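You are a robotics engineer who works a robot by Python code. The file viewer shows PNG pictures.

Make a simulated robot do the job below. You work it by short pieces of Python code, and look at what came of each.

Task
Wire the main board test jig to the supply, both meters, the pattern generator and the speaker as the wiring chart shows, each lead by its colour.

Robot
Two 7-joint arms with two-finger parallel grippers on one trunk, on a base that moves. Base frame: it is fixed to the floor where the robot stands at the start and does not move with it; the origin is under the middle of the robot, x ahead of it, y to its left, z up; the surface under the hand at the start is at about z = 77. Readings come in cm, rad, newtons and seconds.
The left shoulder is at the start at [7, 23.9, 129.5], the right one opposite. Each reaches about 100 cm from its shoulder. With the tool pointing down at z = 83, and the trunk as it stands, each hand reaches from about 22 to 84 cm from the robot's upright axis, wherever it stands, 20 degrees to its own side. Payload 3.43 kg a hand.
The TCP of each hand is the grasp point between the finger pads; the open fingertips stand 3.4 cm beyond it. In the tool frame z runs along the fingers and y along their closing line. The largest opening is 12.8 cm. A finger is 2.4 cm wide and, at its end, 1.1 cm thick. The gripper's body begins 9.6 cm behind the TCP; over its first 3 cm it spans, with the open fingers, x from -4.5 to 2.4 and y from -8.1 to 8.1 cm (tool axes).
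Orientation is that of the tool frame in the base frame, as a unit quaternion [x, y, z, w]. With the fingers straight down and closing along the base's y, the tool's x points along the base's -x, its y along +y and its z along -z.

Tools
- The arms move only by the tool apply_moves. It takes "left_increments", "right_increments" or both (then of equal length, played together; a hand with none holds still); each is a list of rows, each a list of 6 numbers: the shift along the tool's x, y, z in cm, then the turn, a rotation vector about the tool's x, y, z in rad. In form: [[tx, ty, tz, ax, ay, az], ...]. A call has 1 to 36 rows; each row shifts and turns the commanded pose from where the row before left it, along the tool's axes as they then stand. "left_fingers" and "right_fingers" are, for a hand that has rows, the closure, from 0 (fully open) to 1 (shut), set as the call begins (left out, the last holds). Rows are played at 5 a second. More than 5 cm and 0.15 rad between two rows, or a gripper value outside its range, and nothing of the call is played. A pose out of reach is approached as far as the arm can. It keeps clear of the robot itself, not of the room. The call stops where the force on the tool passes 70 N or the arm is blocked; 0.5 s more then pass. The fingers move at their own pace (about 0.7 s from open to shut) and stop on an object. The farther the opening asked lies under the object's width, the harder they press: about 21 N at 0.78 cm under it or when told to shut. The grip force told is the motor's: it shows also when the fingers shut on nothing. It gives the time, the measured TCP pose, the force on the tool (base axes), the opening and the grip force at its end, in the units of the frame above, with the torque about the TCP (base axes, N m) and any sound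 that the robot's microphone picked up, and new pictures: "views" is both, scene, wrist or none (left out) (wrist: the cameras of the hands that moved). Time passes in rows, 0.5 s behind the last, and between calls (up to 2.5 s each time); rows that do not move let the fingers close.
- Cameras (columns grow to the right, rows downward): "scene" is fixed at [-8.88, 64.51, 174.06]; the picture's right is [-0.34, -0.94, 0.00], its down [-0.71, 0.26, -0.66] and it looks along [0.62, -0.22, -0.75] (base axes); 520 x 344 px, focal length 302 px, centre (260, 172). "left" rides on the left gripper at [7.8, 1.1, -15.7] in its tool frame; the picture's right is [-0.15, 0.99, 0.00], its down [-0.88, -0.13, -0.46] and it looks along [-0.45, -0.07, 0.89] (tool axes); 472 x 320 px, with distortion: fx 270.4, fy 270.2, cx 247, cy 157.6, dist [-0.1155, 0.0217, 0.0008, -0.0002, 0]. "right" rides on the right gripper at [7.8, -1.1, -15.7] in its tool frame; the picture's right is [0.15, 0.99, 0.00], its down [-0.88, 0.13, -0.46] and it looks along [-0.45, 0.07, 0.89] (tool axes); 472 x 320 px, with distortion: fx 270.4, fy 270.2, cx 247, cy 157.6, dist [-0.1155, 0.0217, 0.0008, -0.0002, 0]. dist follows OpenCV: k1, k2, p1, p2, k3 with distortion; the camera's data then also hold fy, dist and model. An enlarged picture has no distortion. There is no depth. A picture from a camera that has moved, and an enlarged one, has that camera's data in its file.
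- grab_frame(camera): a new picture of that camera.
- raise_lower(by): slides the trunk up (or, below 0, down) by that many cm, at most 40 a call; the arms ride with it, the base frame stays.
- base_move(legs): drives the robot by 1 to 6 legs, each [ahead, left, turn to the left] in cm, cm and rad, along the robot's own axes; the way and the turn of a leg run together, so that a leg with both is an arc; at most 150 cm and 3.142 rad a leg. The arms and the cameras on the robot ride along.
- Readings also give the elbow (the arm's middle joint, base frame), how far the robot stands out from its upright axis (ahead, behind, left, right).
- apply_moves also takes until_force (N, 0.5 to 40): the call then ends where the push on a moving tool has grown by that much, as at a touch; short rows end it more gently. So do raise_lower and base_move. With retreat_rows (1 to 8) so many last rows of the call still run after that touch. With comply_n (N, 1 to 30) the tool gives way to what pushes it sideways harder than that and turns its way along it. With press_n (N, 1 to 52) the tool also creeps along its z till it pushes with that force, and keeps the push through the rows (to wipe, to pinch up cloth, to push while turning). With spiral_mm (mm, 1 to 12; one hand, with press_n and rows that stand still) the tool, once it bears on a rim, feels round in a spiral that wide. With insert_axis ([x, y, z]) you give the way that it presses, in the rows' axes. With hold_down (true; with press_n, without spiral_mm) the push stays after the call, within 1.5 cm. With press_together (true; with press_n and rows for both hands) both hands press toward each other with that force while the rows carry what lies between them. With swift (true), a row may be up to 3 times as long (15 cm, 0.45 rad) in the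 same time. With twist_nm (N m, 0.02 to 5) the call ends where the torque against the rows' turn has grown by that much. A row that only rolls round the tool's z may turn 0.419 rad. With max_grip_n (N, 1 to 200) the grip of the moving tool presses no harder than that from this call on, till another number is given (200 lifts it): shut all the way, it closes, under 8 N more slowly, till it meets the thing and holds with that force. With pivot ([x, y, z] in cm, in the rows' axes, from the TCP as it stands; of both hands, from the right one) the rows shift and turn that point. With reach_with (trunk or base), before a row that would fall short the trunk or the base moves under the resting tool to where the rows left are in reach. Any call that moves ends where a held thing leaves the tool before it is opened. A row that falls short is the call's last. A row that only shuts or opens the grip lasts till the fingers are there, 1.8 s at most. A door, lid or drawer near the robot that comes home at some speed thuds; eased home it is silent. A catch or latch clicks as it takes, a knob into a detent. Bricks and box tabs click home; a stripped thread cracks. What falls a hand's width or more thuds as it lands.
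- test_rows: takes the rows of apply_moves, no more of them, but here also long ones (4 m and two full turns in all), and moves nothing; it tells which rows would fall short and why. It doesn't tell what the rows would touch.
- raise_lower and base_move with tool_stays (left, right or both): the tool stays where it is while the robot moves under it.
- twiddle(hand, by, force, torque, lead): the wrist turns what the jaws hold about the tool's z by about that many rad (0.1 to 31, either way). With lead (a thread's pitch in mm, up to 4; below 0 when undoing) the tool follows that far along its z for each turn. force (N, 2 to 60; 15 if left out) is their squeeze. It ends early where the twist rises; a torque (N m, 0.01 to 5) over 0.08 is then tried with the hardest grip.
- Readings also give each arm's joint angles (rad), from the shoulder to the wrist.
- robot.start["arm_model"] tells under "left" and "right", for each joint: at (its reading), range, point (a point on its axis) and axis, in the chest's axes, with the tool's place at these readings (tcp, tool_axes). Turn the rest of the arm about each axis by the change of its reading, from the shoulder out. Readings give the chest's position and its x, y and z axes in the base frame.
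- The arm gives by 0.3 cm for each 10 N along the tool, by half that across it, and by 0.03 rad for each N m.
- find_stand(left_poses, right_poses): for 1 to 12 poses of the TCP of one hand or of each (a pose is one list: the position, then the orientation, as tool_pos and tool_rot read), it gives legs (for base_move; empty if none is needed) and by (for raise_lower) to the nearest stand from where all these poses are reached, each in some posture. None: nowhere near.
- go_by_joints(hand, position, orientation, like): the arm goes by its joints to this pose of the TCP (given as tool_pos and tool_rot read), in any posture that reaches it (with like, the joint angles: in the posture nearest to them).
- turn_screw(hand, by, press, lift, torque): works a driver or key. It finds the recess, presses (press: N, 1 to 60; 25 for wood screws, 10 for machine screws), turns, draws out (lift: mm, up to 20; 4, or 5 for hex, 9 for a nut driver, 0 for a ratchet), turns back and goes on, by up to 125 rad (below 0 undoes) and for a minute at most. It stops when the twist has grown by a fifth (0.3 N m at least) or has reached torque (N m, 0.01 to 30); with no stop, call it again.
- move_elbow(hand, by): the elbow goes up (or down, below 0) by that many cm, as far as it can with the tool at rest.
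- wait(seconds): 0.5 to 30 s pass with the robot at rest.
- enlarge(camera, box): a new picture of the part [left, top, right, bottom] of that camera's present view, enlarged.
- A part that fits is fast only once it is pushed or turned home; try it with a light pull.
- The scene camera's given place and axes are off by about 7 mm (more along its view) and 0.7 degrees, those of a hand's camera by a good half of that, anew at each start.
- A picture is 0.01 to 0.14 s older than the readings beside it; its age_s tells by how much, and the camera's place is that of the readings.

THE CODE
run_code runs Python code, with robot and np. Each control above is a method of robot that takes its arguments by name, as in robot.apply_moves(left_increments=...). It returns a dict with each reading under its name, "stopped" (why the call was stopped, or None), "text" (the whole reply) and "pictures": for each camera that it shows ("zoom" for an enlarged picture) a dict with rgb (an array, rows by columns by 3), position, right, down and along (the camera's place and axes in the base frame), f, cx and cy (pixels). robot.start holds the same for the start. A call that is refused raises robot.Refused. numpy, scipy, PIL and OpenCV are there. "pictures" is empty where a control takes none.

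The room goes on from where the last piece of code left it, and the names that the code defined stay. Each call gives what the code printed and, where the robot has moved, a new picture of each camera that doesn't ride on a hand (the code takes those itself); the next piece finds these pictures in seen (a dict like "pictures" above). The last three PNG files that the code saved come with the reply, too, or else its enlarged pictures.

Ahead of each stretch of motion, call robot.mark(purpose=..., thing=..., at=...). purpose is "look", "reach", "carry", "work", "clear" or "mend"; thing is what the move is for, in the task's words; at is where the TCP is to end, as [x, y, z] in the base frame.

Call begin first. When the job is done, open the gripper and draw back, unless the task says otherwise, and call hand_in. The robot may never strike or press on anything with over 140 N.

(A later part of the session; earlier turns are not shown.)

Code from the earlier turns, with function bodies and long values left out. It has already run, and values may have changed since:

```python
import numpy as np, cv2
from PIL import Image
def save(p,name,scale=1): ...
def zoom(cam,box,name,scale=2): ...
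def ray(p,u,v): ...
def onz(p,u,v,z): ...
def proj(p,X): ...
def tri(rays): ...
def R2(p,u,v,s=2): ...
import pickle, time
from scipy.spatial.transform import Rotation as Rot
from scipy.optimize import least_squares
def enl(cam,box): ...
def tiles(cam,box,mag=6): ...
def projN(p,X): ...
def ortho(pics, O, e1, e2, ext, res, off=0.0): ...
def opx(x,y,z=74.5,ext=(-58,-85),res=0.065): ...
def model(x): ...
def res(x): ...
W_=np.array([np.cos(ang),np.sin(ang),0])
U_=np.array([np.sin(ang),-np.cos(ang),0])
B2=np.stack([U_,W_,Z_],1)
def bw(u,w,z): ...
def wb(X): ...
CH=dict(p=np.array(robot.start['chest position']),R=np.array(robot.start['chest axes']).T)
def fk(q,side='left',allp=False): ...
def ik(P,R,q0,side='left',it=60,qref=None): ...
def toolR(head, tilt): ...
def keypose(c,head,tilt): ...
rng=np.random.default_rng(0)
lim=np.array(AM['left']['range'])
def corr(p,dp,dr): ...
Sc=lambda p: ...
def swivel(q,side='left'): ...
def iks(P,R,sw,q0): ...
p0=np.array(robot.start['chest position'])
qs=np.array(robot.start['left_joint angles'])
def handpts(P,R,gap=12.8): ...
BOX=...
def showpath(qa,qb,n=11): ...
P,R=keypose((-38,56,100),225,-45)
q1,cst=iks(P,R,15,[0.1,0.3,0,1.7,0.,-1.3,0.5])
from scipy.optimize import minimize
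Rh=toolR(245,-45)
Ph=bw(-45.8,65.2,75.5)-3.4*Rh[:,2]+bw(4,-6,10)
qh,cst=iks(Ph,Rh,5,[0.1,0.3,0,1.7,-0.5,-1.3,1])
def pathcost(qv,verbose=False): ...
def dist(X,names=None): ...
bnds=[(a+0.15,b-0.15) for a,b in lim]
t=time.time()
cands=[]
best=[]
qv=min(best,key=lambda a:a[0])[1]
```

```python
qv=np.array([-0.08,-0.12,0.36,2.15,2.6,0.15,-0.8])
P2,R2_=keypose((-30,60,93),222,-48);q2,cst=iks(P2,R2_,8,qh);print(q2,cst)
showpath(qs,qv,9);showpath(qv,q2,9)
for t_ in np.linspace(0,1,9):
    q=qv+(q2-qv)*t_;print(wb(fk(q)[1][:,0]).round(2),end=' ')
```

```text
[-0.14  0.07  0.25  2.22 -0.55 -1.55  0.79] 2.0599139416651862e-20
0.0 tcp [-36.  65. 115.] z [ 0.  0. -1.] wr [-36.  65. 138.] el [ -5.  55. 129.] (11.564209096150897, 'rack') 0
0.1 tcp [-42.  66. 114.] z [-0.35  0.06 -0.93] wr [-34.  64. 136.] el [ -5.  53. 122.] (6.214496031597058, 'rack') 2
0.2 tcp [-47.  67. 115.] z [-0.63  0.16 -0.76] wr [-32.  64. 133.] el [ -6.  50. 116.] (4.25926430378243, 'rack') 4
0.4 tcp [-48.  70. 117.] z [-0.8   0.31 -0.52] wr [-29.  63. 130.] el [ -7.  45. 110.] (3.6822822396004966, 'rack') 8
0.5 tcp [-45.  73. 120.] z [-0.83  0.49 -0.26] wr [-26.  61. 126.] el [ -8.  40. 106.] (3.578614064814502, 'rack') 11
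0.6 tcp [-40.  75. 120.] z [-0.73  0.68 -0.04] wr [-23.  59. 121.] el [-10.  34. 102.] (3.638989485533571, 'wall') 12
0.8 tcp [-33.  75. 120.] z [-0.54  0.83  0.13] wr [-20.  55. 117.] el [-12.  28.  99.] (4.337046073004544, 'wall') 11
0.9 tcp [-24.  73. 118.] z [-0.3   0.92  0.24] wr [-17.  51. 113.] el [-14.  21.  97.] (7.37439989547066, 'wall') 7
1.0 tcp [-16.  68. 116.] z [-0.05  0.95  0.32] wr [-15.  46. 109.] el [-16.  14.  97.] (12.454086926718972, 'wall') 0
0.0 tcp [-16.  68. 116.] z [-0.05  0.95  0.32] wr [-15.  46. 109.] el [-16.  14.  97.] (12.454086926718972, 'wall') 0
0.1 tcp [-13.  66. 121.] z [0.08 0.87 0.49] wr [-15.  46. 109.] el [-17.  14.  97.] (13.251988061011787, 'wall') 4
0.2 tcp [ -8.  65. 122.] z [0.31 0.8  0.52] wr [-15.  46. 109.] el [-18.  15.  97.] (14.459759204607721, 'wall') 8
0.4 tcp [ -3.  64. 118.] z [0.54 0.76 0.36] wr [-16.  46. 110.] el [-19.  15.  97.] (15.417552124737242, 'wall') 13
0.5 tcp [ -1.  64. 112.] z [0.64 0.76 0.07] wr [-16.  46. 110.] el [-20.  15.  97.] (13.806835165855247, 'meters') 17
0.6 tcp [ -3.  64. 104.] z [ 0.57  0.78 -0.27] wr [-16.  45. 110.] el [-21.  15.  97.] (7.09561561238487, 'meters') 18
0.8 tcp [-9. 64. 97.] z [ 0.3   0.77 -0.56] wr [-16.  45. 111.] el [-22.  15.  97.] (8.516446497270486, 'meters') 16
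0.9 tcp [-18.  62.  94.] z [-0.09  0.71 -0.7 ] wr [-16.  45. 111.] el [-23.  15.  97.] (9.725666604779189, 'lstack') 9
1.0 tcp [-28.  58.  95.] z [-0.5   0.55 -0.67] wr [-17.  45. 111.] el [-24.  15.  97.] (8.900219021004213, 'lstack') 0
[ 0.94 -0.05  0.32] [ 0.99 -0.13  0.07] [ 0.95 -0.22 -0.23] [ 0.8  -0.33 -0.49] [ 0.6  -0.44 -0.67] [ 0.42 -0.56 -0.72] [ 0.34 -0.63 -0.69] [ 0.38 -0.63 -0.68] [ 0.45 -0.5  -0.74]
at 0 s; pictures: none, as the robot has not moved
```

```python
CH['p']=p0+[0,0,12]
P2,R2_=keypose((-32,59,92),228,-47);q2,cst=iks(P2,R2_,8,qh);print(q2,cst)
def pc(seq):
    c=0;prev=None
    for qa,qb in zip(seq[:-1],seq[1:]):
        Pa,Pb=fk(qa)[0],fk(qb)[0]
        for t in np.linspace(0,1,9):
            q=qa+(qb-qa)*t;P,R,pts,_=fk(q,allp=True)
            c+=max(0,7.5-dist(handpts(P,R))[0])**2*3+max(0,min(Pa[2],Pb[2])-2-P[2])**2*3
            if prev is not None: c+=np.linalg.norm(P-prev[0])+10*np.linalg.norm(Rot.from_matrix(R@prev[1].T).as_rotvec())+0.3*np.linalg.norm(pts[3]-prev[2])
            prev=(P,R,pts[3])
    return c
b2=list(bnds);b2[5]=(0.0,0.5);b2[4]=(0,2.75);b2[1]=(-0.2,1)
s=minimize(lambda x:pc([qs,x,q2]),qv,method='SLSQP',bounds=b2,options=dict(maxiter=40));print(s.fun,s.x);qv=s.x
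showpath(qs,qv,7);showpath(qv,q2,9)
b3=list(bnds);b3[1]=(-0.2,1)
s3=minimize(lambda x:pc([qs,x[:7],x[7:],q2]),np.r_[qv,qv*[1,1,1,1,0,-1,-2]],method='SLSQP',bounds=b2+b3,options=dict(maxiter=40));print(s3.fun,s3.x)
showpath(qs,s3.x[:7],7);showpath(s3.x[:7],s3.x[7:],5);showpath(s3.x[7:],q2,5)
```

```text
[-0.15  0.06  0.27  2.15 -0.58 -1.53  0.89] 3.1803384063103245e-24
204.97408226132387 [-0.03 -0.2   0.2   2.12  2.04  0.5  -0.9 ]
0.0 tcp [-36.  65. 117.] z [ 0.  0. -1.] wr [-36.  65. 140.] el [ -5.  55. 131.] (11.564209096150897, 'rack') 0
0.2 tcp [-43.  65. 117.] z [-0.44  0.   -0.9 ] wr [-32.  65. 138.] el [ -5.  52. 123.] (6.61170865999248, 'rack') 1
0.3 tcp [-45.  67. 119.] z [-0.76  0.1  -0.64] wr [-27.  64. 134.] el [ -5.  47. 115.] (7.308585002459267, 'rack') 3
0.5 tcp [-43.  69. 121.] z [-0.89  0.3  -0.34] wr [-22.  62. 129.] el [ -6.  40. 108.] (6.92173199486826, 'rack') 7
0.7 tcp [-36.  72. 121.] z [-0.82  0.56 -0.08] wr [-16.  59. 123.] el [ -7.  33. 103.] (6.991453640776982, 'wall') 8
0.8 tcp [-25.  72. 118.] z [-0.59  0.8   0.07] wr [-11.  53. 117.] el [ -9.  24. 100.] (8.723324303501258, 'wall') 6
1.0 tcp [-13.  68. 114.] z [-0.27  0.96  0.12] wr [ -7.  46. 112.] el [-11.  15.  99.] (13.705584712280057, 'wall') 0
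0.0 tcp [-13.  68. 114.] z [-0.27  0.96  0.12] wr [ -7.  46. 112.] el [-11.  15.  99.] (13.705584712280057, 'wall') 0
0.1 tcp [-11.  68. 120.] z [-0.12  0.92  0.37] wr [ -8.  46. 111.] el [-13.  15.  99.] (12.853421150843928, 'wall') 3
0.2 tcp [ -7.  67. 121.] z [0.13 0.89 0.44] wr [-10.  46. 111.] el [-14.  15.  99.] (12.91229276208341, 'wall') 5
0.4 tcp [ -2.  66. 119.] z [0.37 0.87 0.33] wr [-11.  46. 111.] el [-16.  15.  99.] (13.137035252995872, 'wall') 8
0.5 tcp [ -1.  66. 112.] z [0.49 0.87 0.07] wr [-12.  46. 111.] el [-17.  15.  99.] (13.491299340835923, 'wall') 12
0.6 tcp [ -3.  66. 104.] z [ 0.43  0.86 -0.26] wr [-14.  46. 110.] el [-19.  15.  99.] (8.831980237313573, 'meters') 14
0.8 tcp [-10.  65.  98.] z [ 0.19  0.82 -0.54] wr [-15.  46. 110.] el [-20.  15.  99.] (7.1734623474477, 'meters') 13
0.9 tcp [-20.  62.  94.] z [-0.17  0.7  -0.69] wr [-16.  46. 110.] el [-22.  15.  99.] (9.17005504819031, 'lstack') 8
1.0 tcp [-30.  57.  94.] z [-0.54  0.49 -0.68] wr [-17.  46. 110.] el [-23.  15.  99.] (7.037714400739089, 'lstack') 0
168.3836581321722 [-0.1  -0.2   0.23  1.94  1.95  0.5  -0.88 -0.3  -0.2   0.51  1.94 -0.25 -0.14  1.14]
0.0 tcp [-36.  65. 117.] z [ 0.  0. -1.] wr [-36.  65. 140.] el [ -5.  55. 131.] (11.564209096150897, 'rack') 0
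0.2 tcp [-42.  65. 116.] z [-0.44 -0.03 -0.9 ] wr [-32.  66. 137.] el [ -5.  52. 122.] (6.799833508567453, 'rack') 4
0.3 tcp [-45.  67. 117.] z [-0.76  0.06 -0.65] wr [-27.  65. 132.] el [ -5.  46. 114.] (7.484395061330474, 'rack') 6
0.5 tcp [-43.  70. 117.] z [-0.9   0.26 -0.36] wr [-22.  64. 125.] el [ -7.  39. 108.] (6.87455568814751, 'rack') 7
0.7 tcp [-36.  73. 115.] z [-0.84  0.53 -0.14] wr [-16.  60. 118.] el [ -8.  31. 103.] (7.180683085888845, 'wall') 8
0.8 tcp [-26.  73. 109.] z [-0.61  0.79 -0.04] wr [-11.  54. 110.] el [-10.  22. 100.] (6.360418982600373, 'lstack') 6
1.0 tcp [-14.  68. 102.] z [-0.28  0.96 -0.05] wr [ -7.  45. 104.] el [-12.  12.  99.] (13.956777740381057, 'wall') 0
0.0 tcp [-14.  68. 102.] z [-0.28  0.96 -0.05] wr [ -7.  45. 104.] el [-12.  12.  99.] (13.956777740381014, 'wall') 0
0.2 tcp [-17.  66. 106.] z [-0.27  0.95  0.16] wr [-11.  44. 102.] el [-13.  10.  99.] (10.790318609811278, 'lstack') 4
0.5 tcp [-17.  65. 105.] z [-0.14  0.97  0.21] wr [-14.  42. 100.] el [-15.   8. 100.] (10.2770106444014, 'lstack') 5
0.8 tcp [-19.  64. 100.] z [-0.06  1.    0.08] wr [-17.  40.  99.] el [-16.   6. 100.] (8.65187733414675, 'lstack') 2
1.0 tcp [-24.  61.  95.] z [-0.15  0.98 -0.12] wr [-21.  38.  97.] el [-17.   5. 100.] (7.696568948905819, 'lstack') 0
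0.0 tcp [-24.  61.  95.] z [-0.15  0.98 -0.12] wr [-21.  38.  97.] el [-17.   5. 100.] (7.6965689489058215, 'lstack') 0
0.2 tcp [-25.  63.  93.] z [-0.19  0.92 -0.33] wr [-20.  41. 101.] el [-18.   7. 100.] (7.529712984148254, 'lstack') 2
0.5 tcp [-26.  62.  92.] z [-0.29  0.82 -0.5 ] wr [-19.  43. 104.] el [-20.  10.  99.] (9.179313568144863, 'lstack') 3
0.8 tcp [-28.  61.  93.] z [-0.41  0.67 -0.61] wr [-18.  45. 107.] el [-22.  12.  99.] (8.323093358232317, 'lstack') 2
1.0 tcp [-30.  57.  94.] z [-0.54  0.49 -0.68] wr [-17.  46. 110.] el [-23.  15.  99.] (7.037714400739089, 'lstack') 0
at 0 s; pictures: none, as the robot has not moved
```

```python
LOG=[]
def quat(R): return Rot.from_matrix(R).as_quat().tolist()
ST={}
def upd(r,quiet=False):
    ST.update({k:v for k,v in r.items() if k not in('pictures',)})
    if 'chest position' in r:
        CH['p']=np.array(r['chest position']);CH['R']=np.array(r['chest axes']).T
    if not quiet:
        print('t',r.get('time_s'),'stop:',r['stopped'],'| tcp',wb(r['left_tool_pos']).round(2),'F',wb(r['left_force']).round(1),'gap',r['left_finger_gap'],r['left_gripper_force'],'| q',np.array(r['left_joint angles']).round(2),'el',wb(r['left_elbow']).round(0),'chest z',r['chest position'][2])
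        for ln in r['text'].split('\n'):
            if not any(ln.startswith(k) for k in('time_s','left_','right_','trunk','robot x','stands','chest')): print('   >',ln)
    return r
def pose(): return np.array(ST['left_tool_pos']),Rot.from_quat(ST['left_tool_rot']).as_matrix()
robot.mark(purpose='reach',thing="white lead's left plug",at=P2.round(1).tolist())
r=upd(robot.raise_lower(by=12))
Pv,Rv=fk(qv)
print(wb(Pv))
r=upd(robot.go_by_joints(hand='left',position=Pv.tolist(),orientation=quat(Rv),like=qv.tolist()))
print(r['text'])
zoom('scene',[115,0,295,190],'a.png')
g=robot.grab_frame(camera='left')['pictures']['left'];save(g,'b.png',2)
```

```text
t 2.2 stop: None | tcp [-36.08  65.52 116.21] F [0.  0.  0.6] gap 12.82 0.0 | q [1.31 0.   1.33 1.86 1.77 1.87 1.34] el [ -5.  56. 131.] chest z 141.36
[-13.08  68.54 114.31]
Traceback (most recent call last):
  File "code16", line 18, in <module>
    r=upd(robot.go_by_joints(hand='left',position=Pv.tolist(),orientation=quat(Rv),like=qv.tolist()))
          ~~~~~~~~~~~~~~~~~~^^^^^^^^^^^^^^^^^^^^^^^^^^^^^^^^^^^^^^^^^^^^^^^^^^^^^^^^^^^^^^^^^^^^^^^^
Refused: it found no way there; nothing moved
at 2 s; pictures: scene
```

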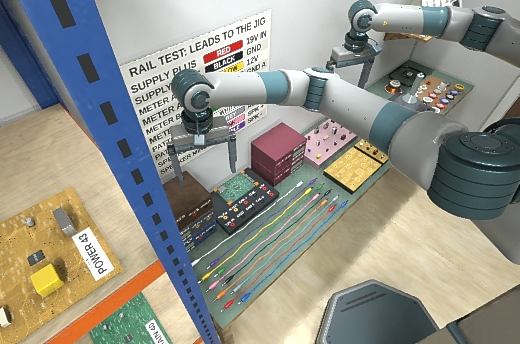

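```python
zoom('scene',[140,80,280,180],'a.png')
TS1=tiles('scene',[165,135,365,325])
TL1=tiles('left',[0,0,350,240],4)
TR1=tiles('right',[255,0,472,180],4)
ST1=dict(ST)
Image.fromarray(ortho(TL1,[0,0,75.2],U_,-W_,(-58,20,-85,-40),0.065)).save('b.png')
Image.fromarray(ortho(TR1,[0,0,75.2],U_,-W_,(-58,20,-85,-40),0.065)).save('c.png')
```

```text
at 2 s; pictures: a.png, b.png, c.png
```

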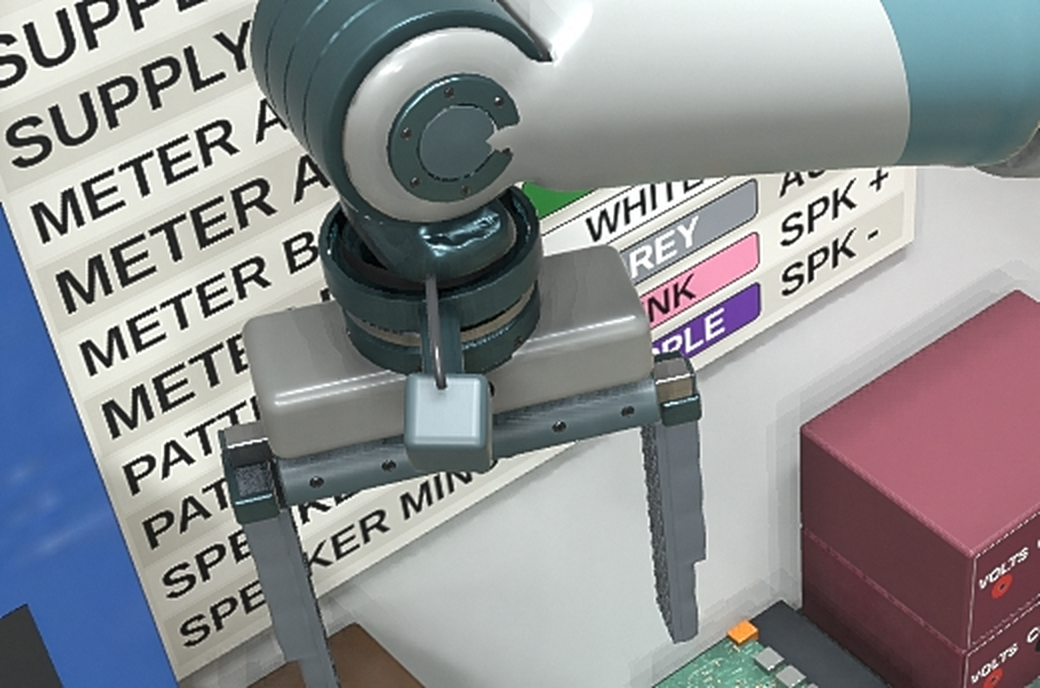

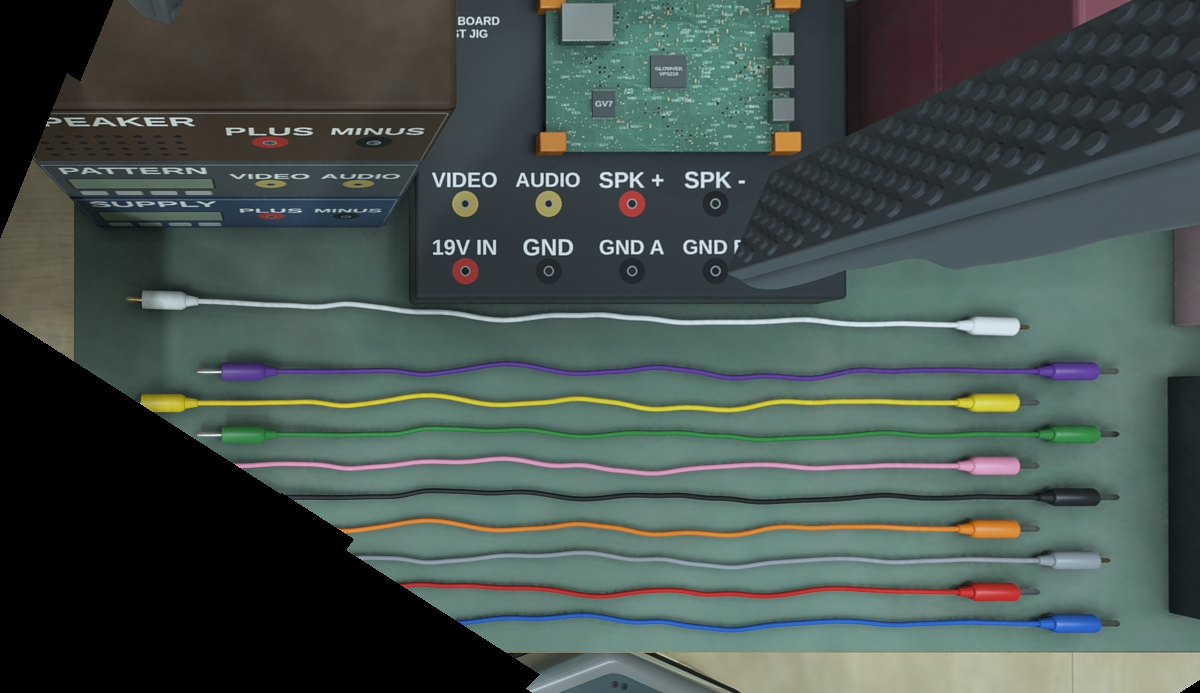

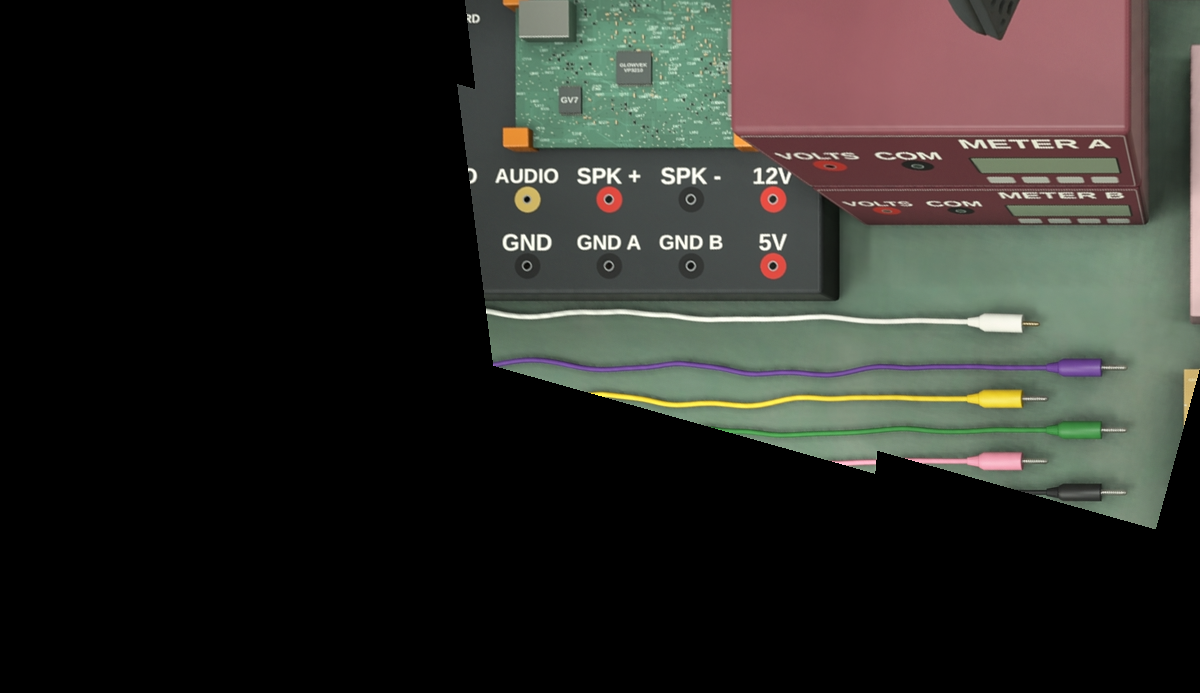

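```python
P2,R2_=keypose((-32,59,92),228,-47);q2,cst=iks(P2,R2_,20,qh);print(q2,cst,fk(q2,allp=True)[2][3])
for j2min in (0.0,0.12):
    b2=list(bnds);b2[5]=(0.0,0.6);b2[4]=(0,2.7);b2[1]=(j2min,1)
    s=minimize(lambda x:pc([qs,x,q2]),qv*[1,0,1,1,1,1,1]+[0,j2min,0,0,0,0,0],method='SLSQP',bounds=b2,options=dict(maxiter=40));print(s.fun,s.x,fk(s.x,allp=True)[2][3]);qv2=s.x
    showpath(qs,qv2,7);showpath(qv2,q2,7)
```

```text
[-0.19  0.22  0.15  2.15 -0.51 -1.64  1.06] 1.7898934824793986e-18 [ 2.59 33.63 99.77]
251.3545250477102 [-0.01  0.   -0.33  2.1   1.72  0.6  -1.91] [ 9.9  22.9  98.53]
0.0 tcp [-36.  65. 117.] z [ 0.  0. -1.] wr [-36.  65. 140.] el [ -5.  56. 131.] (11.659568467375436, 'rack') 0
0.2 tcp [-44.  65. 121.] z [-0.51 -0.01 -0.86] wr [-32.  65. 141.] el [ -6.  53. 123.] (6.198903296205927, 'rack') 5
0.3 tcp [-45.  67. 127.] z [-0.86  0.1  -0.5 ] wr [-25.  65. 139.] el [ -7.  48. 115.] (6.33858696570077, 'rack') 12
0.5 tcp [-38.  72. 132.] z [-0.94  0.33 -0.09] wr [-16.  64. 134.] el [ -9.  43. 109.] (7.666586516528199, 'wall') 17
0.7 tcp [-26.  74. 133.] z [-0.75  0.62  0.23] wr [ -8.  60. 127.] el [-11.  36. 104.] (7.520727224206624, 'wall') 18
0.8 tcp [ -9.  72. 128.] z [-0.36  0.86  0.36] wr [ -1.  52. 119.] el [-14.  27. 100.] (10.452931854146144, 'wall') 12
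1.0 tcp [  7.  63. 120.] z [0.11 0.94 0.33] wr [  4.  41. 112.] el [-17.  18.  99.] (18.735962879493954, 'wall') 0
0.0 tcp [  7.  63. 120.] z [0.11 0.94 0.33] wr [  4.  41. 112.] el [-17.  18.  99.] (18.735962879493954, 'wall') 0
0.2 tcp [  9.  61. 123.] z [0.36 0.78 0.51] wr [  1.  42. 111.] el [-19.  18.  98.] (19.142496059189938, 'wall') 3
0.3 tcp [ 12.  59. 119.] z [0.64 0.68 0.36] wr [ -3.  43. 111.] el [-21.  18.  99.] (19.119418860059653, 'wall') 6
0.5 tcp [ 11.  60. 110.] z [ 0.72  0.69 -0.02] wr [ -6.  44. 110.] el [-23.  17.  99.] (16.992414505868105, 'meters') 11
0.7 tcp [  2.  63. 100.] z [ 0.49  0.75 -0.44] wr [-10.  45. 110.] el [-25.  17.  99.] (5.127049860450128, 'meters') 14
0.8 tcp [-14.  62.  94.] z [-0.    0.72 -0.7 ] wr [-14.  45. 110.] el [-28.  17.  99.] (5.762115725595682, 'meters') 11
1.0 tcp [-30.  57.  94.] z [-0.54  0.49 -0.68] wr [-17.  46. 110.] el [-30.  16. 100.] (7.037706300161144, 'lstack') 0
274.16663299394463 [-0.01  0.12 -0.55  2.05  1.66  0.6  -2.41] [ 9.54 27.39 98.63]
0.0 tcp [-36.  65. 117.] z [ 0.  0. -1.] wr [-36.  65. 140.] el [ -5.  56. 131.] (11.659568467375436, 'rack') 0
0.2 tcp [-44.  65. 122.] z [-0.55 -0.   -0.84] wr [-32.  65. 142.] el [ -7.  53. 123.] (5.881428618519337, 'rack') 6
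0.3 tcp [-45.  68. 131.] z [-0.9   0.11 -0.43] wr [-24.  66. 141.] el [ -9.  49. 116.] (5.727299303212789, 'rack') 14
0.5 tcp [-36.  73. 136.] z [-0.93  0.36  0.03] wr [-14.  65. 135.] el [-11.  44. 109.] (7.362213002228671, 'wall') 21
0.7 tcp [-21.  76. 135.] z [-0.66  0.67  0.35] wr [ -5.  60. 127.] el [-14.  37. 104.] (7.4915321865800735, 'wall') 23
0.8 tcp [ -2.  72. 128.] z [-0.17  0.88  0.44] wr [  2.  51. 117.] el [-17.  29. 100.] (10.708768458688965, 'wall') 16
1.0 tcp [ 14.  58. 117.] z [0.35 0.88 0.33] wr [  6.  37. 109.] el [-21.  20.  99.] (23.948068791478264, 'meters') 0
0.0 tcp [ 14.  58. 117.] z [0.35 0.88 0.33] wr [  6.  37. 109.] el [-21.  20.  99.] (23.948068791478264, 'meters') 0
0.2 tcp [ 16.  56. 120.] z [0.56 0.69 0.46] wr [  3.  39. 109.] el [-22.  19.  99.] (23.292160104685756, 'meters') 3
0.3 tcp [ 17.  55. 116.] z [0.76 0.58 0.29] wr [ -1.  41. 109.] el [-24.  19.  99.] (21.23781534734914, 'meters') 3
0.5 tcp [ 14.  58. 107.] z [ 0.79  0.61 -0.08] wr [ -5.  43. 109.] el [-25.  18.  99.] (16.878435018288563, 'meters') 8
0.7 tcp [ 3. 61. 98.] z [ 0.52  0.71 -0.47] wr [ -9.  44. 109.] el [-27.  17.  99.] (4.909278954581675, 'meters') 12
0.8 tcp [-13.  62.  93.] z [ 0.01  0.71 -0.7 ] wr [-13.  45. 110.] el [-28.  17.  99.] (5.755189847204016, 'meters') 10
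1.0 tcp [-30.  57.  94.] z [-0.54  0.49 -0.68] wr [-17.  46. 110.] el [-30.  16. 100.] (7.0377063001611395, 'lstack') 0
at 2 s; pictures: none, as the robot has not moved
```

```python
for cpt,hd,tl in [((-42,59,85.5),245,-45),((-42,56,88),250,-50),((-40,56,92),250,-60),((-40,58,95),245,-70)]:
    P,R=keypose(cpt,hd,tl);print(cpt,hd,tl);q=qs.copy()
    for sw in (-110,-95,-80,-65,-50,-35,-20):
        q,cst=iks(P,R,sw,[0.8,-0.2,1.8,1.9,2.2,0.6,-2.4]);pts=fk(q,allp=True)[2]
        print('  ',sw,q,wb(pts[3]).round(0),pts[3].round(0),wb(pts[5]-pts[3]).round(0),round(cst,4))
```

```text
(-42, 59, 85.5) 245 -45
   -110 [ 1.22 -0.19  2.31  1.88  3.17  0.42 -4.36] [  2.  50. 125.] [ 46.  18. 125.] [-27.   1. -20.] 0.0
   -95 [ 1.06 -0.3   2.09  1.88  2.81  0.46 -3.83] [  5.  45. 120.] [ 43.  14. 120.] [-30.   6. -15.] 0.0
   -80 [ 0.88 -0.38  1.84  1.88  2.56  0.57 -3.4 ] [  5.  39. 115.] [ 38.  11. 115.] [-30.  12. -10.] 0.0
   -65 [ 0.68 -0.4   1.58  1.88  2.43  0.71 -3.09] [  4.  34. 110.] [ 33.  10. 110.] [-29.  17.  -5.] 0.0
   -50 [ 0.48 -0.38  1.32  1.88  2.38  0.87 -2.85] [  1.  29. 105.] [ 27.  11. 105.] [-26.  22.  -1.] 0.0
   -35 [ 0.3  -0.31  1.08  1.88  2.38  1.03 -2.64] [ -4.  24. 102.] [ 21.  14. 102.] [-21.  26.   3.] 0.0
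   -20 [ 0.14 -0.21  0.85  1.88  2.41  1.18 -2.45] [-10.  21. 100.] [ 15.  18. 100.] [-15.  30.   5.] 0.0
(-42, 56, 88) 250 -50
   -110 [ 1.22 -0.27  2.31  1.96  3.33  0.35 -4.4 ] [  5.  48. 125.] [ 46.  15. 125.] [-28.   1. -19.] 0.0
   -95 [ 1.05 -0.38  2.08  1.96  2.8   0.37 -3.72] [  7.  43. 120.] [ 42.  11. 120.] [-30.   6. -14.] 0.0
   -80 [ 0.86 -0.45  1.82  1.96  2.46  0.49 -3.22] [  8.  37. 115.] [ 37.   8. 115.] [-30.  12.  -9.] 0.0
   -65 [ 0.64 -0.47  1.54  1.96  2.3   0.66 -2.9 ] [  6.  31. 110.] [ 31.   7. 110.] [-29.  18.  -4.] 0.0
   -50 [ 0.43 -0.44  1.27  1.96  2.25  0.84 -2.68] [  2.  26. 105.] [ 25.   8. 105.] [-25.  23.  -0.] 0.0
   -35 [ 0.24 -0.36  1.02  1.96  2.25  1.02 -2.49] [ -3.  22. 102.] [ 19.  11. 102.] [-20.  27.   3.] 0.0
   -20 [ 0.09 -0.24  0.79  1.96  2.28  1.21 -2.32] [ -9.  18. 100.] [ 13.  16. 100.] [-13.  31.   6.] 0.0
(-40, 56, 92) 250 -60
   -110 [ 1.19 -0.41  2.26  1.99  0.74 -0.24 -1.69] [ 10.  44. 125.] [ 44.   9. 125.] [-28.   4. -19.] 0.0
   -95 [ 1.01 -0.51  2.01  1.99  2.84  0.18 -3.66] [ 11.  38. 120.] [ 39.   6. 120.] [-29.  10. -14.] 0.0
   -80 [ 0.8  -0.57  1.72  1.99  2.19  0.33 -2.88] [ 11.  32. 115.] [ 34.   4. 115.] [-29.  16.  -9.] 0.0
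   -65 [ 0.57 -0.57  1.42  1.99  2.03  0.54 -2.59] [  8.  27. 110.] [ 28.   4. 110.] [-26.  21.  -4.] 0.0
   -50 [ 0.35 -0.51  1.13  1.99  2.    0.76 -2.42] [  4.  22. 105.] [ 22.   6. 105.] [-22.  26.   0.] 0.0
   -35 [ 0.17 -0.41  0.87  1.99  2.02  0.98 -2.29] [ -2.  18. 102.] [ 16.   9. 102.] [-16.  30.   4.] 0.0
   -20 [ 0.03 -0.27  0.65  1.99  2.07  1.19 -2.17] [ -9.  16. 100.] [ 11.  15. 100.] [-9. 32.  6.] 0.0
(-40, 58, 95) 245 -70
   -110 [ 1.16 -0.44  2.26  1.97  1.27 -0.36 -2.21] [ 10.  42. 124.] [ 43.   8. 124.] [-27.   5. -19.] 0.0
   -95 [ 0.98 -0.54  1.99  1.97  0.99 -0.14 -1.8 ] [ 12.  37. 119.] [ 38.   4. 119.] [-29.  11. -15.] 0.0
   -80 [ 0.76 -0.59  1.7   1.97  2.2   0.13 -2.89] [ 11.  31. 114.] [ 32.   3. 114.] [-28.  17. -10.] 0.0
   -65 [ 0.53 -0.59  1.39  1.97  1.87  0.35 -2.45] [  8.  25. 109.] [ 26.   3. 109.] [-25.  22.  -5.] 0.0
   -50 [ 0.31 -0.53  1.1   1.97  1.85  0.58 -2.3 ] [  4.  21. 105.] [ 20.   5. 105.] [-21.  27.  -1.] 0.0
   -35 [ 0.14 -0.42  0.84  1.97  1.87  0.81 -2.19] [ -2.  17. 102.] [ 15.   9. 102.] [-15.  30.   2.] 0.0
   -20 [-0.   -0.27  0.61  1.97  1.92  1.04 -2.09] [ -9.  15. 100.] [ 10.  14. 100.] [-8. 33.  5.] 0.0
at 2 s; pictures: none, as the robot has not moved
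```

```python
def showpath(qa,qb,n=11,gap=3.2):
    Pa,Pb=fk(qa)[0],fk(qb)[0]
    for t in np.linspace(0,1,n):
        q=qa+(qb-qa)*t;P,R,pts,_=fk(q,allp=True)
        dl=np.linalg.norm(np.cross(P-Pa,Pb-Pa))/np.linalg.norm(Pb-Pa);d=dist(handpts(P,R,gap))
        print(f'{t:.1f}','tcp',wb(P).round(0),'z',wb(R[:,2]).round(2),'x',wb(R[:,0]).round(1),'wr',wb(pts[5]).round(0),'el',pts[3].round(0),round(d[0],1),d[1],round(dl))
def qwrist(wr,sw,j5,j6,j7):
    f=lambda a:np.r_[fk(np.r_[a,j5,j6,j7],allp=True)[2][5]-bw(*wr),(swivel(np.r_[a,j5,j6,j7])-sw)/5]
    return np.r_[least_squares(f,[0.4,-0.2,1.1,2]).x,j5,j6,j7]
qa=qwrist((-23,53,113),-40,2.2,0.2,-0.5);print(qa)
showpath(qs,qa,6);showpath(qa,q2,9)
```

```text
[ 0.43 -0.33  1.06  2.03  2.2   0.2  -0.5 ]
0.0 tcp [-36.  65. 117.] z [ 0.  0. -1.] x [-0.4 -0.9 -0. ] wr [-36.  65. 140.] el [ 49.  27. 131.] 13.0 rack 0
0.2 tcp [-42.  66. 113.] z [-0.39  0.04 -0.92] x [-0.7 -0.6  0.3] wr [-33.  65. 135.] el [ 46.  24. 124.] 9.9 rack 4
0.4 tcp [-46.  67. 113.] z [-0.69  0.15 -0.71] x [-0.7 -0.2  0.7] wr [-30.  63. 129.] el [ 43.  21. 118.] 6.4 rack 6
0.6 tcp [-47.  68. 114.] z [-0.85  0.31 -0.42] x [-0.4  0.1  0.9] wr [-27.  61. 124.] el [ 38.  18. 112.] 4.3 rack 5
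0.8 tcp [-45.  69. 115.] z [-0.87  0.48 -0.12] x [0.1 0.4 0.9] wr [-25.  57. 118.] el [ 32.  16. 108.] 6.1 rack 2
1.0 tcp [-41.  68. 117.] z [-0.75  0.64  0.15] x [0.6 0.5 0.7] wr [-23.  53. 113.] el [ 26.  13. 104.] 10.9 rack 0
0.0 tcp [-41.  68. 117.] z [-0.75  0.64  0.15] x [0.6 0.5 0.7] wr [-23.  53. 113.] el [ 26.  13. 104.] 10.9 rack 0
0.1 tcp [-37.  70. 124.] z [-0.56  0.71  0.44] x [0.8 0.4 0.4] wr [-24.  53. 114.] el [ 23.  15. 103.] 12.0 wall 7
0.2 tcp [-29.  72. 128.] z [-0.23  0.81  0.54] x [1.  0.2 0.1] wr [-24.  53. 115.] el [ 21.  18. 101.] 9.6 wall 16
0.4 tcp [-20.  74. 125.] z [0.11 0.9  0.42] x [ 1.   0.  -0.3] wr [-23.  53. 115.] el [ 18.  21. 100.] 7.9 wall 23
0.5 tcp [-15.  74. 118.] z [0.32 0.94 0.11] x [ 0.8 -0.2 -0.5] wr [-22.  52. 115.] el [15. 23. 99.] 7.8 wall 26
0.6 tcp [-13.  73. 108.] z [ 0.34  0.9  -0.27] x [ 0.7 -0.4 -0.6] wr [-21.  51. 115.] el [12. 26. 99.] 10.2 wall 24
0.8 tcp [-16.  69. 100.] z [ 0.14  0.8  -0.59] x [ 0.6 -0.5 -0.6] wr [-20.  50. 114.] el [ 9. 29. 99.] 12.9 meters 18
0.9 tcp [-23.  64.  95.] z [-0.19  0.65 -0.74] x [ 0.5 -0.6 -0.6] wr [-18.  48. 112.] el [ 6. 31. 99.] 7.9 lstack 10
1.0 tcp [-30.  57.  94.] z [-0.54  0.49 -0.68] x [ 0.5 -0.5 -0.7] wr [-17.  46. 110.] el [  3.  34. 100.] 8.7 lstack 0
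at 2 s; pictures: none, as the robot has not moved
```

```python
from scipy.interpolate import PchipInterpolator
from scipy.spatial.transform import Slerp, RotationSpline
def plan(wps,step=3.6,astep=0.125,start=None,ease=True):
    P0,R0_=start if start is not None else pose()
    Ps=np.array([P0]+[w[0] for w in wps]);Rs=Rot.from_matrix(np.array([R0_]+[w[1] for w in wps]))
    seg=[max(np.linalg.norm(Ps[i+1]-Ps[i])/step,(Rs[i].inv()*Rs[i+1]).magnitude()/astep,1e-3) for i in range(len(wps))]
    s=np.r_[0,np.cumsum(seg)]
    fP=PchipInterpolator(s,wb(Ps));fR=Slerp(s,Rs)
    d=np.linspace(0,s[-1],400);Pd=fP(d);Rd=fR(d)
    ds=np.maximum(np.linalg.norm(np.diff(Pd,axis=0),axis=1)/step,(Rd[:-1].inv()*Rd[1:]).magnitude()/astep)+1e-9
    L=np.r_[0,np.cumsum(ds)]
    n=int(np.ceil(L[-1]+(0.9 if ease and L[-1]>1.2 else 0)));n=max(n,1)
    wgt=np.ones(n)
    if ease and n>=3: wgt[0]=0.6;wgt[-1]=0.5
    tt=np.interp(np.cumsum(wgt)/wgt.sum()*L[-1],L,d).clip(0,s[-1])
    poses=[(B2@fP(t),fR(t).as_matrix()) for t in tt]
    rows=[];Pp,Rp=P0,R0_
    for P,R in poses:
        rows.append(np.r_[Rp.T@(P-Pp),Rot.from_matrix(Rp.T@R).as_rotvec()].tolist());Pp,Rp=P,R
    return rows,poses
def clos(gap): return float(np.clip(1-gap/12.8,0,1))
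def go(wps,gap=None,step=3.6,astep=0.125,check=True,pad=0,minclear=None,**kw):
    rows,poses=plan(wps,step,astep)
    g=gap if gap is not None else ST['left_finger_gap']
    cl=min(dist(handpts(P,R,g),['lstack','meters','wall','rack','jig']) for P,R in poses)
    if minclear is not None and cl[0]<minclear: raise Exception(f'clearance {cl}')
    if check:
        t=robot.test_rows(left_increments=rows[:36])
        if 'short' in t['text'] and 'no row' not in t['text'].lower() and 'none' not in t['text'].lower(): print('TEST:',t['text']);raise Exception('rows fall short')
    rows=rows+[[0]*6]*pad
    if gap is not None: kw['left_fingers']=clos(gap)
    for i in range(0,len(rows),36):
        r=upd(robot.apply_moves(left_increments=rows[i:i+36],**kw))
        if r['stopped']: break
    P,R=pose();print('   rows',len(rows),'clear',round(cl[0],1),cl[1],'err',wb(P-wps[-1][0]).round(2),np.degrees(Rot.from_matrix(R@wps[-1][1].T).magnitude()).round(2),'swivel',round(swivel(ST['left_joint angles'])))
    return r
qa=qwrist((-21,49,110),-33,2.4,0.22,-0.75);print(qa)
Pa,Ra=fk(qa);print(wb(Pa),wb(Ra[:,2]),wb(Ra[:,0]))
rows,poses=plan([(Pa,Ra)]);print(len(rows),min(dist(handpts(P,R,6)) for P,R in poses))
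print(robot.test_rows(left_increments=rows))
```

```text
[ 0.24 -0.36  0.92  2.07  2.4   0.22 -0.75]
[-36.08  66.94 112.78] [-0.64  0.76  0.12] [0.7  0.51 0.5 ]
26 (9.904587433537316, 'wall')
{'stopped': None, 'text': 'every row is in reach', 'every row is in reach': '', 'pictures': {}}
at 2 s; pictures: scene
```

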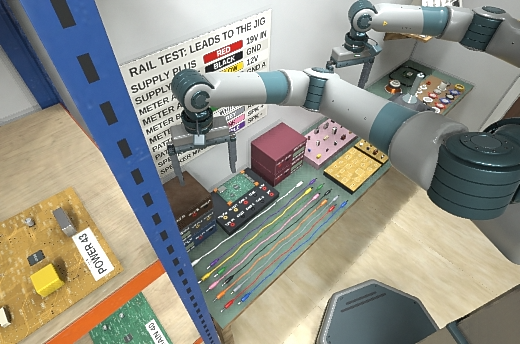

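```python
def go(wps,gap=None,step=3.6,astep=0.125,check=True,pad=0,minclear=None,**kw):
    rows,poses=plan(wps,step,astep)
    g=gap if gap is not None else ST['left_finger_gap']
    cl=min(dist(handpts(P,R,g),['lstack','meters','wall','rack','jig']) for P,R in poses)
    if minclear is not None and cl[0]<minclear: raise Exception(f'clearance {cl}')
    if check:
        t=robot.test_rows(left_increments=rows[:36])
        if 'every row is in reach' not in t['text']: print('TEST:',t['text']);raise Exception('rows fall short')
    rows=rows+[[0]*6]*pad
    if gap is not None: kw['left_fingers']=clos(gap)
    for i in range(0,len(rows),36):
        r=upd(robot.apply_moves(left_increments=rows[i:i+36],**kw))
        if r['stopped']: break
    P,R=pose();print('   rows',len(rows),'clear',round(cl[0],1),cl[1],'err',wb(P-wps[-1][0]).round(2),np.degrees(Rot.from_matrix(R@wps[-1][1].T).magnitude()).round(2),'swivel',round(swivel(ST['left_joint angles'])))
    return r
qa=qwrist((-21,49,110),-33,2.4,0.25,1.1);Pa,Ra=fk(qa)
robot.mark(purpose='reach',thing="white lead's left plug",at=Pa.round(1).tolist())
r=go([(Pa,Ra)],gap=3.2,minclear=6)
g=robot.grab_frame(camera='left')['pictures']['left'];save(g,'b.png',2)
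zoom('scene',[115,0,295,190],'a.png');pass
```

```text
t 9.0 stop: None | tcp [-36.27  66.65 112.29] F [-0.9  0.4  0.2] gap 3.28 0.0 | q [ 1.32 -0.3   2.32  2.08  1.14 -1.09  1.7 ] el [  7.  48. 129.] chest z 141.62
   > left joints allow a turn about the tool's z of: [4.712, -1.396]
   rows 17 clear 12.4 lstack err [ 0.01 -0.2   0.18] 0.22 swivel -113
at 9 s; pictures: scene, b.png, a.png
```

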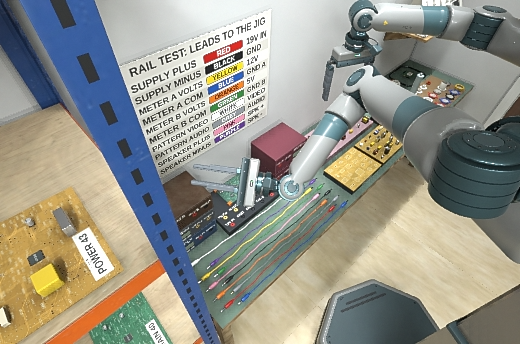

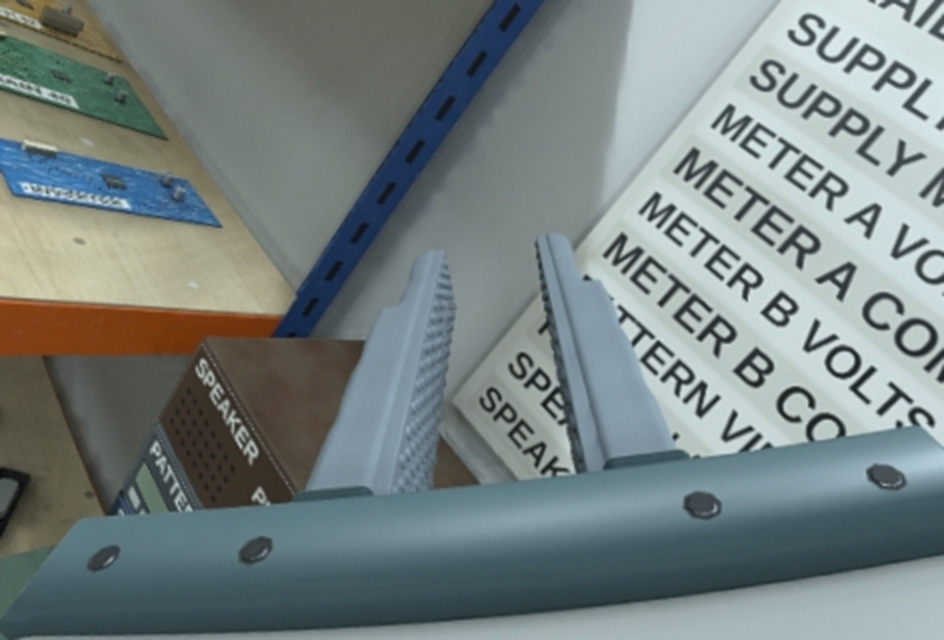

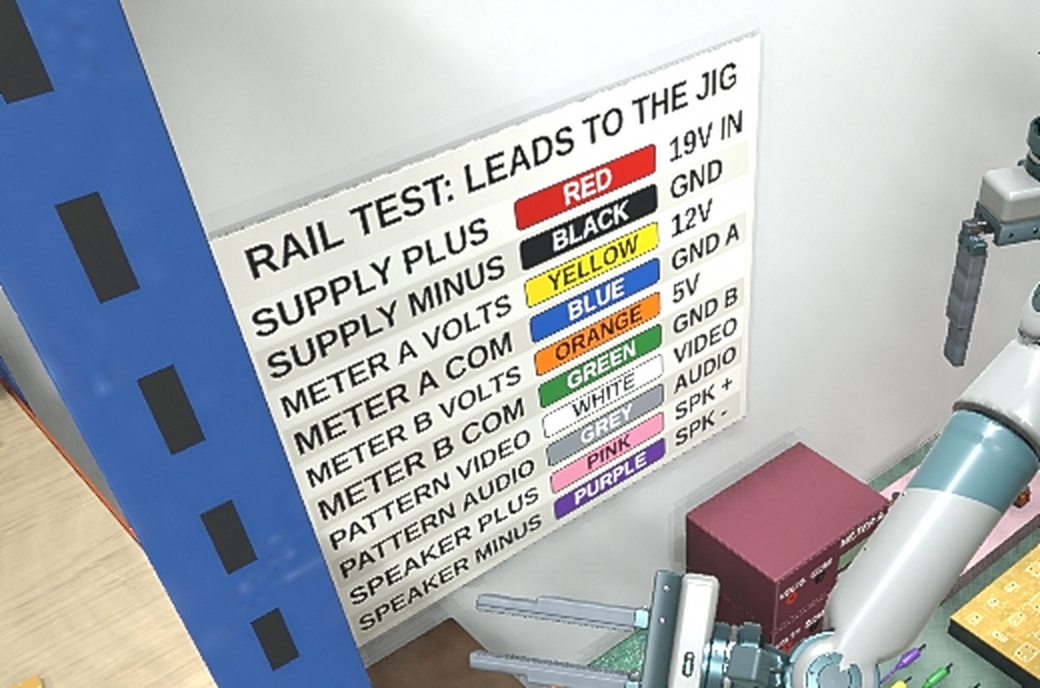

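```python
qn=np.array(ST['left_joint angles'])
showpath(qn,q2,9)
for cpt,hd,tl,sw in [((-30,55,96),215,-55,20),((-25,58,98),200,-60,20)]:
    P,R=keypose(cpt,hd,tl);q3,cst=iks(P,R,sw,q2);print(q3);showpath(qn,q3,9)
```

```text
0.0 tcp [-36.  66. 113.] z [-0.65  0.75  0.09] x [-0.5 -0.5  0.7] wr [-21.  48. 110.] el [ 47.  13. 129.] 13.1 lstack 0
0.1 tcp [-40.  69. 116.] z [-0.48  0.86  0.13] x [-0.3 -0.3  0.9] wr [-29.  49. 113.] el [ 45.  17. 122.] 10.9 rack 3
0.2 tcp [-42.  71. 118.] z [-0.31  0.95  0.06] x [ 0.1 -0.   1. ] wr [-35.  49. 116.] el [ 41.  20. 116.] 9.9 rack 4
0.4 tcp [-41.  73. 117.] z [-0.18  0.98 -0.11] x [0.5 0.2 0.9] wr [-37.  50. 120.] el [ 37.  22. 111.] 8.8 rack 5
0.5 tcp [-39.  74. 115.] z [-0.12  0.94 -0.33] x [0.8 0.3 0.6] wr [-36.  52. 123.] el [ 31.  25. 106.] 8.4 wall 6
0.6 tcp [-37.  73. 111.] z [-0.15  0.83 -0.53] x [1.  0.3 0.1] wr [-33.  53. 123.] el [ 25.  27. 103.] 8.9 wall 7
0.8 tcp [-34.  70. 106.] z [-0.26  0.7  -0.67] x [ 1.   0.1 -0.3] wr [-28.  53. 121.] el [ 18.  30. 100.] 3.9 lstack 6
0.9 tcp [-32.  65. 100.] z [-0.4   0.57 -0.72] x [ 0.8 -0.2 -0.6] wr [-22.  51. 117.] el [ 10.  32. 100.] 2.3 lstack 4
1.0 tcp [-30.  57.  95.] z [-0.54  0.49 -0.68] x [ 0.5 -0.5 -0.7] wr [-17.  46. 111.] el [  3.  34. 100.] 8.7 lstack 0
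[-0.38  0.16  0.12  2.35 -0.6  -1.43  0.95]
0.0 tcp [-36.  66. 113.] z [-0.65  0.75  0.09] x [-0.5 -0.5  0.7] wr [-21.  48. 110.] el [ 47.  13. 129.] 13.1 lstack 0
0.1 tcp [-41.  67. 115.] z [-0.51  0.85  0.11] x [-0.2 -0.2  0.9] wr [-29.  47. 112.] el [ 44.  16. 121.] 10.0 rack 4
0.2 tcp [-44.  69. 117.] z [-0.38  0.92  0.02] x [0.2 0.  1. ] wr [-35.  47. 116.] el [ 40.  19. 114.] 8.0 rack 5
0.4 tcp [-44.  70. 117.] z [-0.29  0.95 -0.13] x [0.5 0.3 0.8] wr [-37.  47. 120.] el [ 34.  22. 109.] 7.7 rack 5
0.5 tcp [-42.  70. 115.] z [-0.27  0.92 -0.3 ] x [0.8 0.4 0.4] wr [-36.  48. 122.] el [ 28.  24. 104.] 9.8 rack 4
0.6 tcp [-39.  69. 112.] z [-0.3   0.85 -0.44] x [ 0.9  0.3 -0.1] wr [-32.  49. 123.] el [ 20.  26. 101.] 10.8 lstack 3
0.8 tcp [-36.  66. 108.] z [-0.36  0.77 -0.53] x [ 0.9  0.1 -0.5] wr [-27.  47. 120.] el [11. 28. 99.] 7.5 lstack 3
0.9 tcp [-32.  60. 103.] z [-0.43  0.7  -0.57] x [ 0.7 -0.2 -0.7] wr [-22.  44. 116.] el [ 3. 29. 99.] 7.3 lstack 2
1.0 tcp [-28.  53.  98.] z [-0.47  0.67 -0.57] x [ 0.3 -0.5 -0.8] wr [-17.  37. 111.] el [ -6.  31. 101.] 13.8 lstack 0
[-0.4   0.16  0.1   2.36 -0.54 -1.21  0.8 ]
0.0 tcp [-36.  66. 113.] z [-0.65  0.75  0.09] x [-0.5 -0.5  0.7] wr [-21.  48. 110.] el [ 47.  13. 129.] 13.1 lstack 0
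0.1 tcp [-42.  67. 115.] z [-0.53  0.84  0.11] x [-0.2 -0.2  0.9] wr [-29.  47. 112.] el [ 44.  16. 121.] 9.4 rack 3
0.2 tcp [-45.  68. 117.] z [-0.43  0.9   0.04] x [0.2 0.  1. ] wr [-35.  47. 116.] el [ 40.  19. 114.] 6.7 rack 4
0.4 tcp [-45.  69. 118.] z [-0.35  0.93 -0.07] x [0.6 0.3 0.8] wr [-37.  47. 120.] el [ 34.  22. 108.] 6.8 rack 4
0.5 tcp [-43.  70. 118.] z [-0.32  0.93 -0.2 ] x [0.9 0.4 0.3] wr [-35.  48. 122.] el [ 27.  24. 104.] 9.7 rack 2
0.6 tcp [-39.  70. 115.] z [-0.32  0.9  -0.31] x [ 0.9  0.3 -0.1] wr [-32.  48. 123.] el [ 19.  26. 101.] 12.5 wall 1
0.8 tcp [-34.  67. 111.] z [-0.33  0.86 -0.39] x [ 0.8  0.1 -0.6] wr [-27.  47. 120.] el [11. 28. 99.] 9.9 lstack 2
0.9 tcp [-29.  63. 105.] z [-0.33  0.83 -0.45] x [ 0.5 -0.2 -0.8] wr [-21.  43. 116.] el [ 2. 29. 99.] 8.2 lstack 2
1.0 tcp [-24.  55. 100.] z [-0.3   0.81 -0.5 ] x [ 0.2 -0.5 -0.9] wr [-17.  36. 112.] el [ -6.  31. 102.] 13.7 lstack 0
at 9 s; pictures: none, as the robot has not moved
```

```python
P2,R2_=keypose((-33,56,95.5),230,-49);q2,cst=iks(P2,R2_,25,q2);print(q2);showpath(qn,q2,11)
cl=min(dist(handpts(*fk(qn+(q2-qn)*t),3.3)) for t in np.linspace(0,1,30));print(cl)
if cl[0]>4.5:
    robot.mark(purpose='reach',thing="white lead's left plug",at=P2.round(1).tolist())
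    r=upd(robot.go_by_joints(hand='left',position=P2.tolist(),orientation=quat(R2_),like=q2.tolist()))
    g=robot.grab_frame(camera='left')['pictures']['left'];save(g,'b.png',2)
```

```text
[-0.24  0.28  0.1   2.27 -0.53 -1.75  1.11]
0.0 tcp [-36.  66. 113.] z [-0.65  0.75  0.09] x [-0.5 -0.5  0.7] wr [-21.  48. 110.] el [ 47.  13. 129.] 13.1 lstack 0
0.1 tcp [-40.  68. 116.] z [-0.52  0.84  0.14] x [-0.3 -0.3  0.9] wr [-28.  48. 112.] el [ 45.  16. 123.] 11.0 rack 3
0.2 tcp [-42.  70. 118.] z [-0.38  0.92  0.11] x [-0.  -0.1  1. ] wr [-33.  48. 115.] el [ 43.  19. 118.] 9.5 rack 4
0.3 tcp [-43.  71. 119.] z [-0.25  0.97  0.  ] x [0.3 0.1 1. ] wr [-37.  48. 119.] el [ 39.  22. 113.] 8.6 rack 4
0.4 tcp [-42.  72. 119.] z [-0.16  0.97 -0.16] x [0.6 0.2 0.8] wr [-38.  49. 122.] el [ 35.  24. 109.] 8.1 rack 3
0.5 tcp [-40.  72. 117.] z [-0.13  0.93 -0.34] x [0.8 0.3 0.5] wr [-37.  50. 125.] el [ 30.  26. 106.] 9.9 rack 3
0.6 tcp [-38.  71. 114.] z [-0.16  0.85 -0.5 ] x [0.9 0.3 0.2] wr [-34.  51. 126.] el [ 25.  28. 103.] 10.5 wall 3
0.7 tcp [-36.  69. 110.] z [-0.24  0.74 -0.62] x [ 1.   0.2 -0.1] wr [-30.  52. 125.] el [ 19.  30. 101.] 8.4 lstack 4
0.8 tcp [-34.  66. 106.] z [-0.35  0.63 -0.69] x [ 0.9  0.  -0.4] wr [-26.  51. 122.] el [ 13.  32. 100.] 6.6 lstack 4
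0.9 tcp [-32.  61. 102.] z [-0.47  0.54 -0.69] x [ 0.7 -0.2 -0.7] wr [-21.  48. 118.] el [  7.  34. 100.] 6.1 lstack 3
1.0 tcp [-31.  54.  98.] z [-0.58  0.49 -0.66] x [ 0.5 -0.4 -0.8] wr [-17.  43. 113.] el [  1.  36. 101.] 11.5 lstack 0
(5.531141026387155, 'lstack')
t 14.1 stop: None | tcp [-31.06  54.25  97.68] F [-0.2  0.5  0.5] gap 3.28 0.0 | q [-0.24  0.22  0.14  2.29 -0.56 -1.73  1.06] el [-31.  14. 100.] chest z 141.43
at 14 s; pictures: scene, b.png
```

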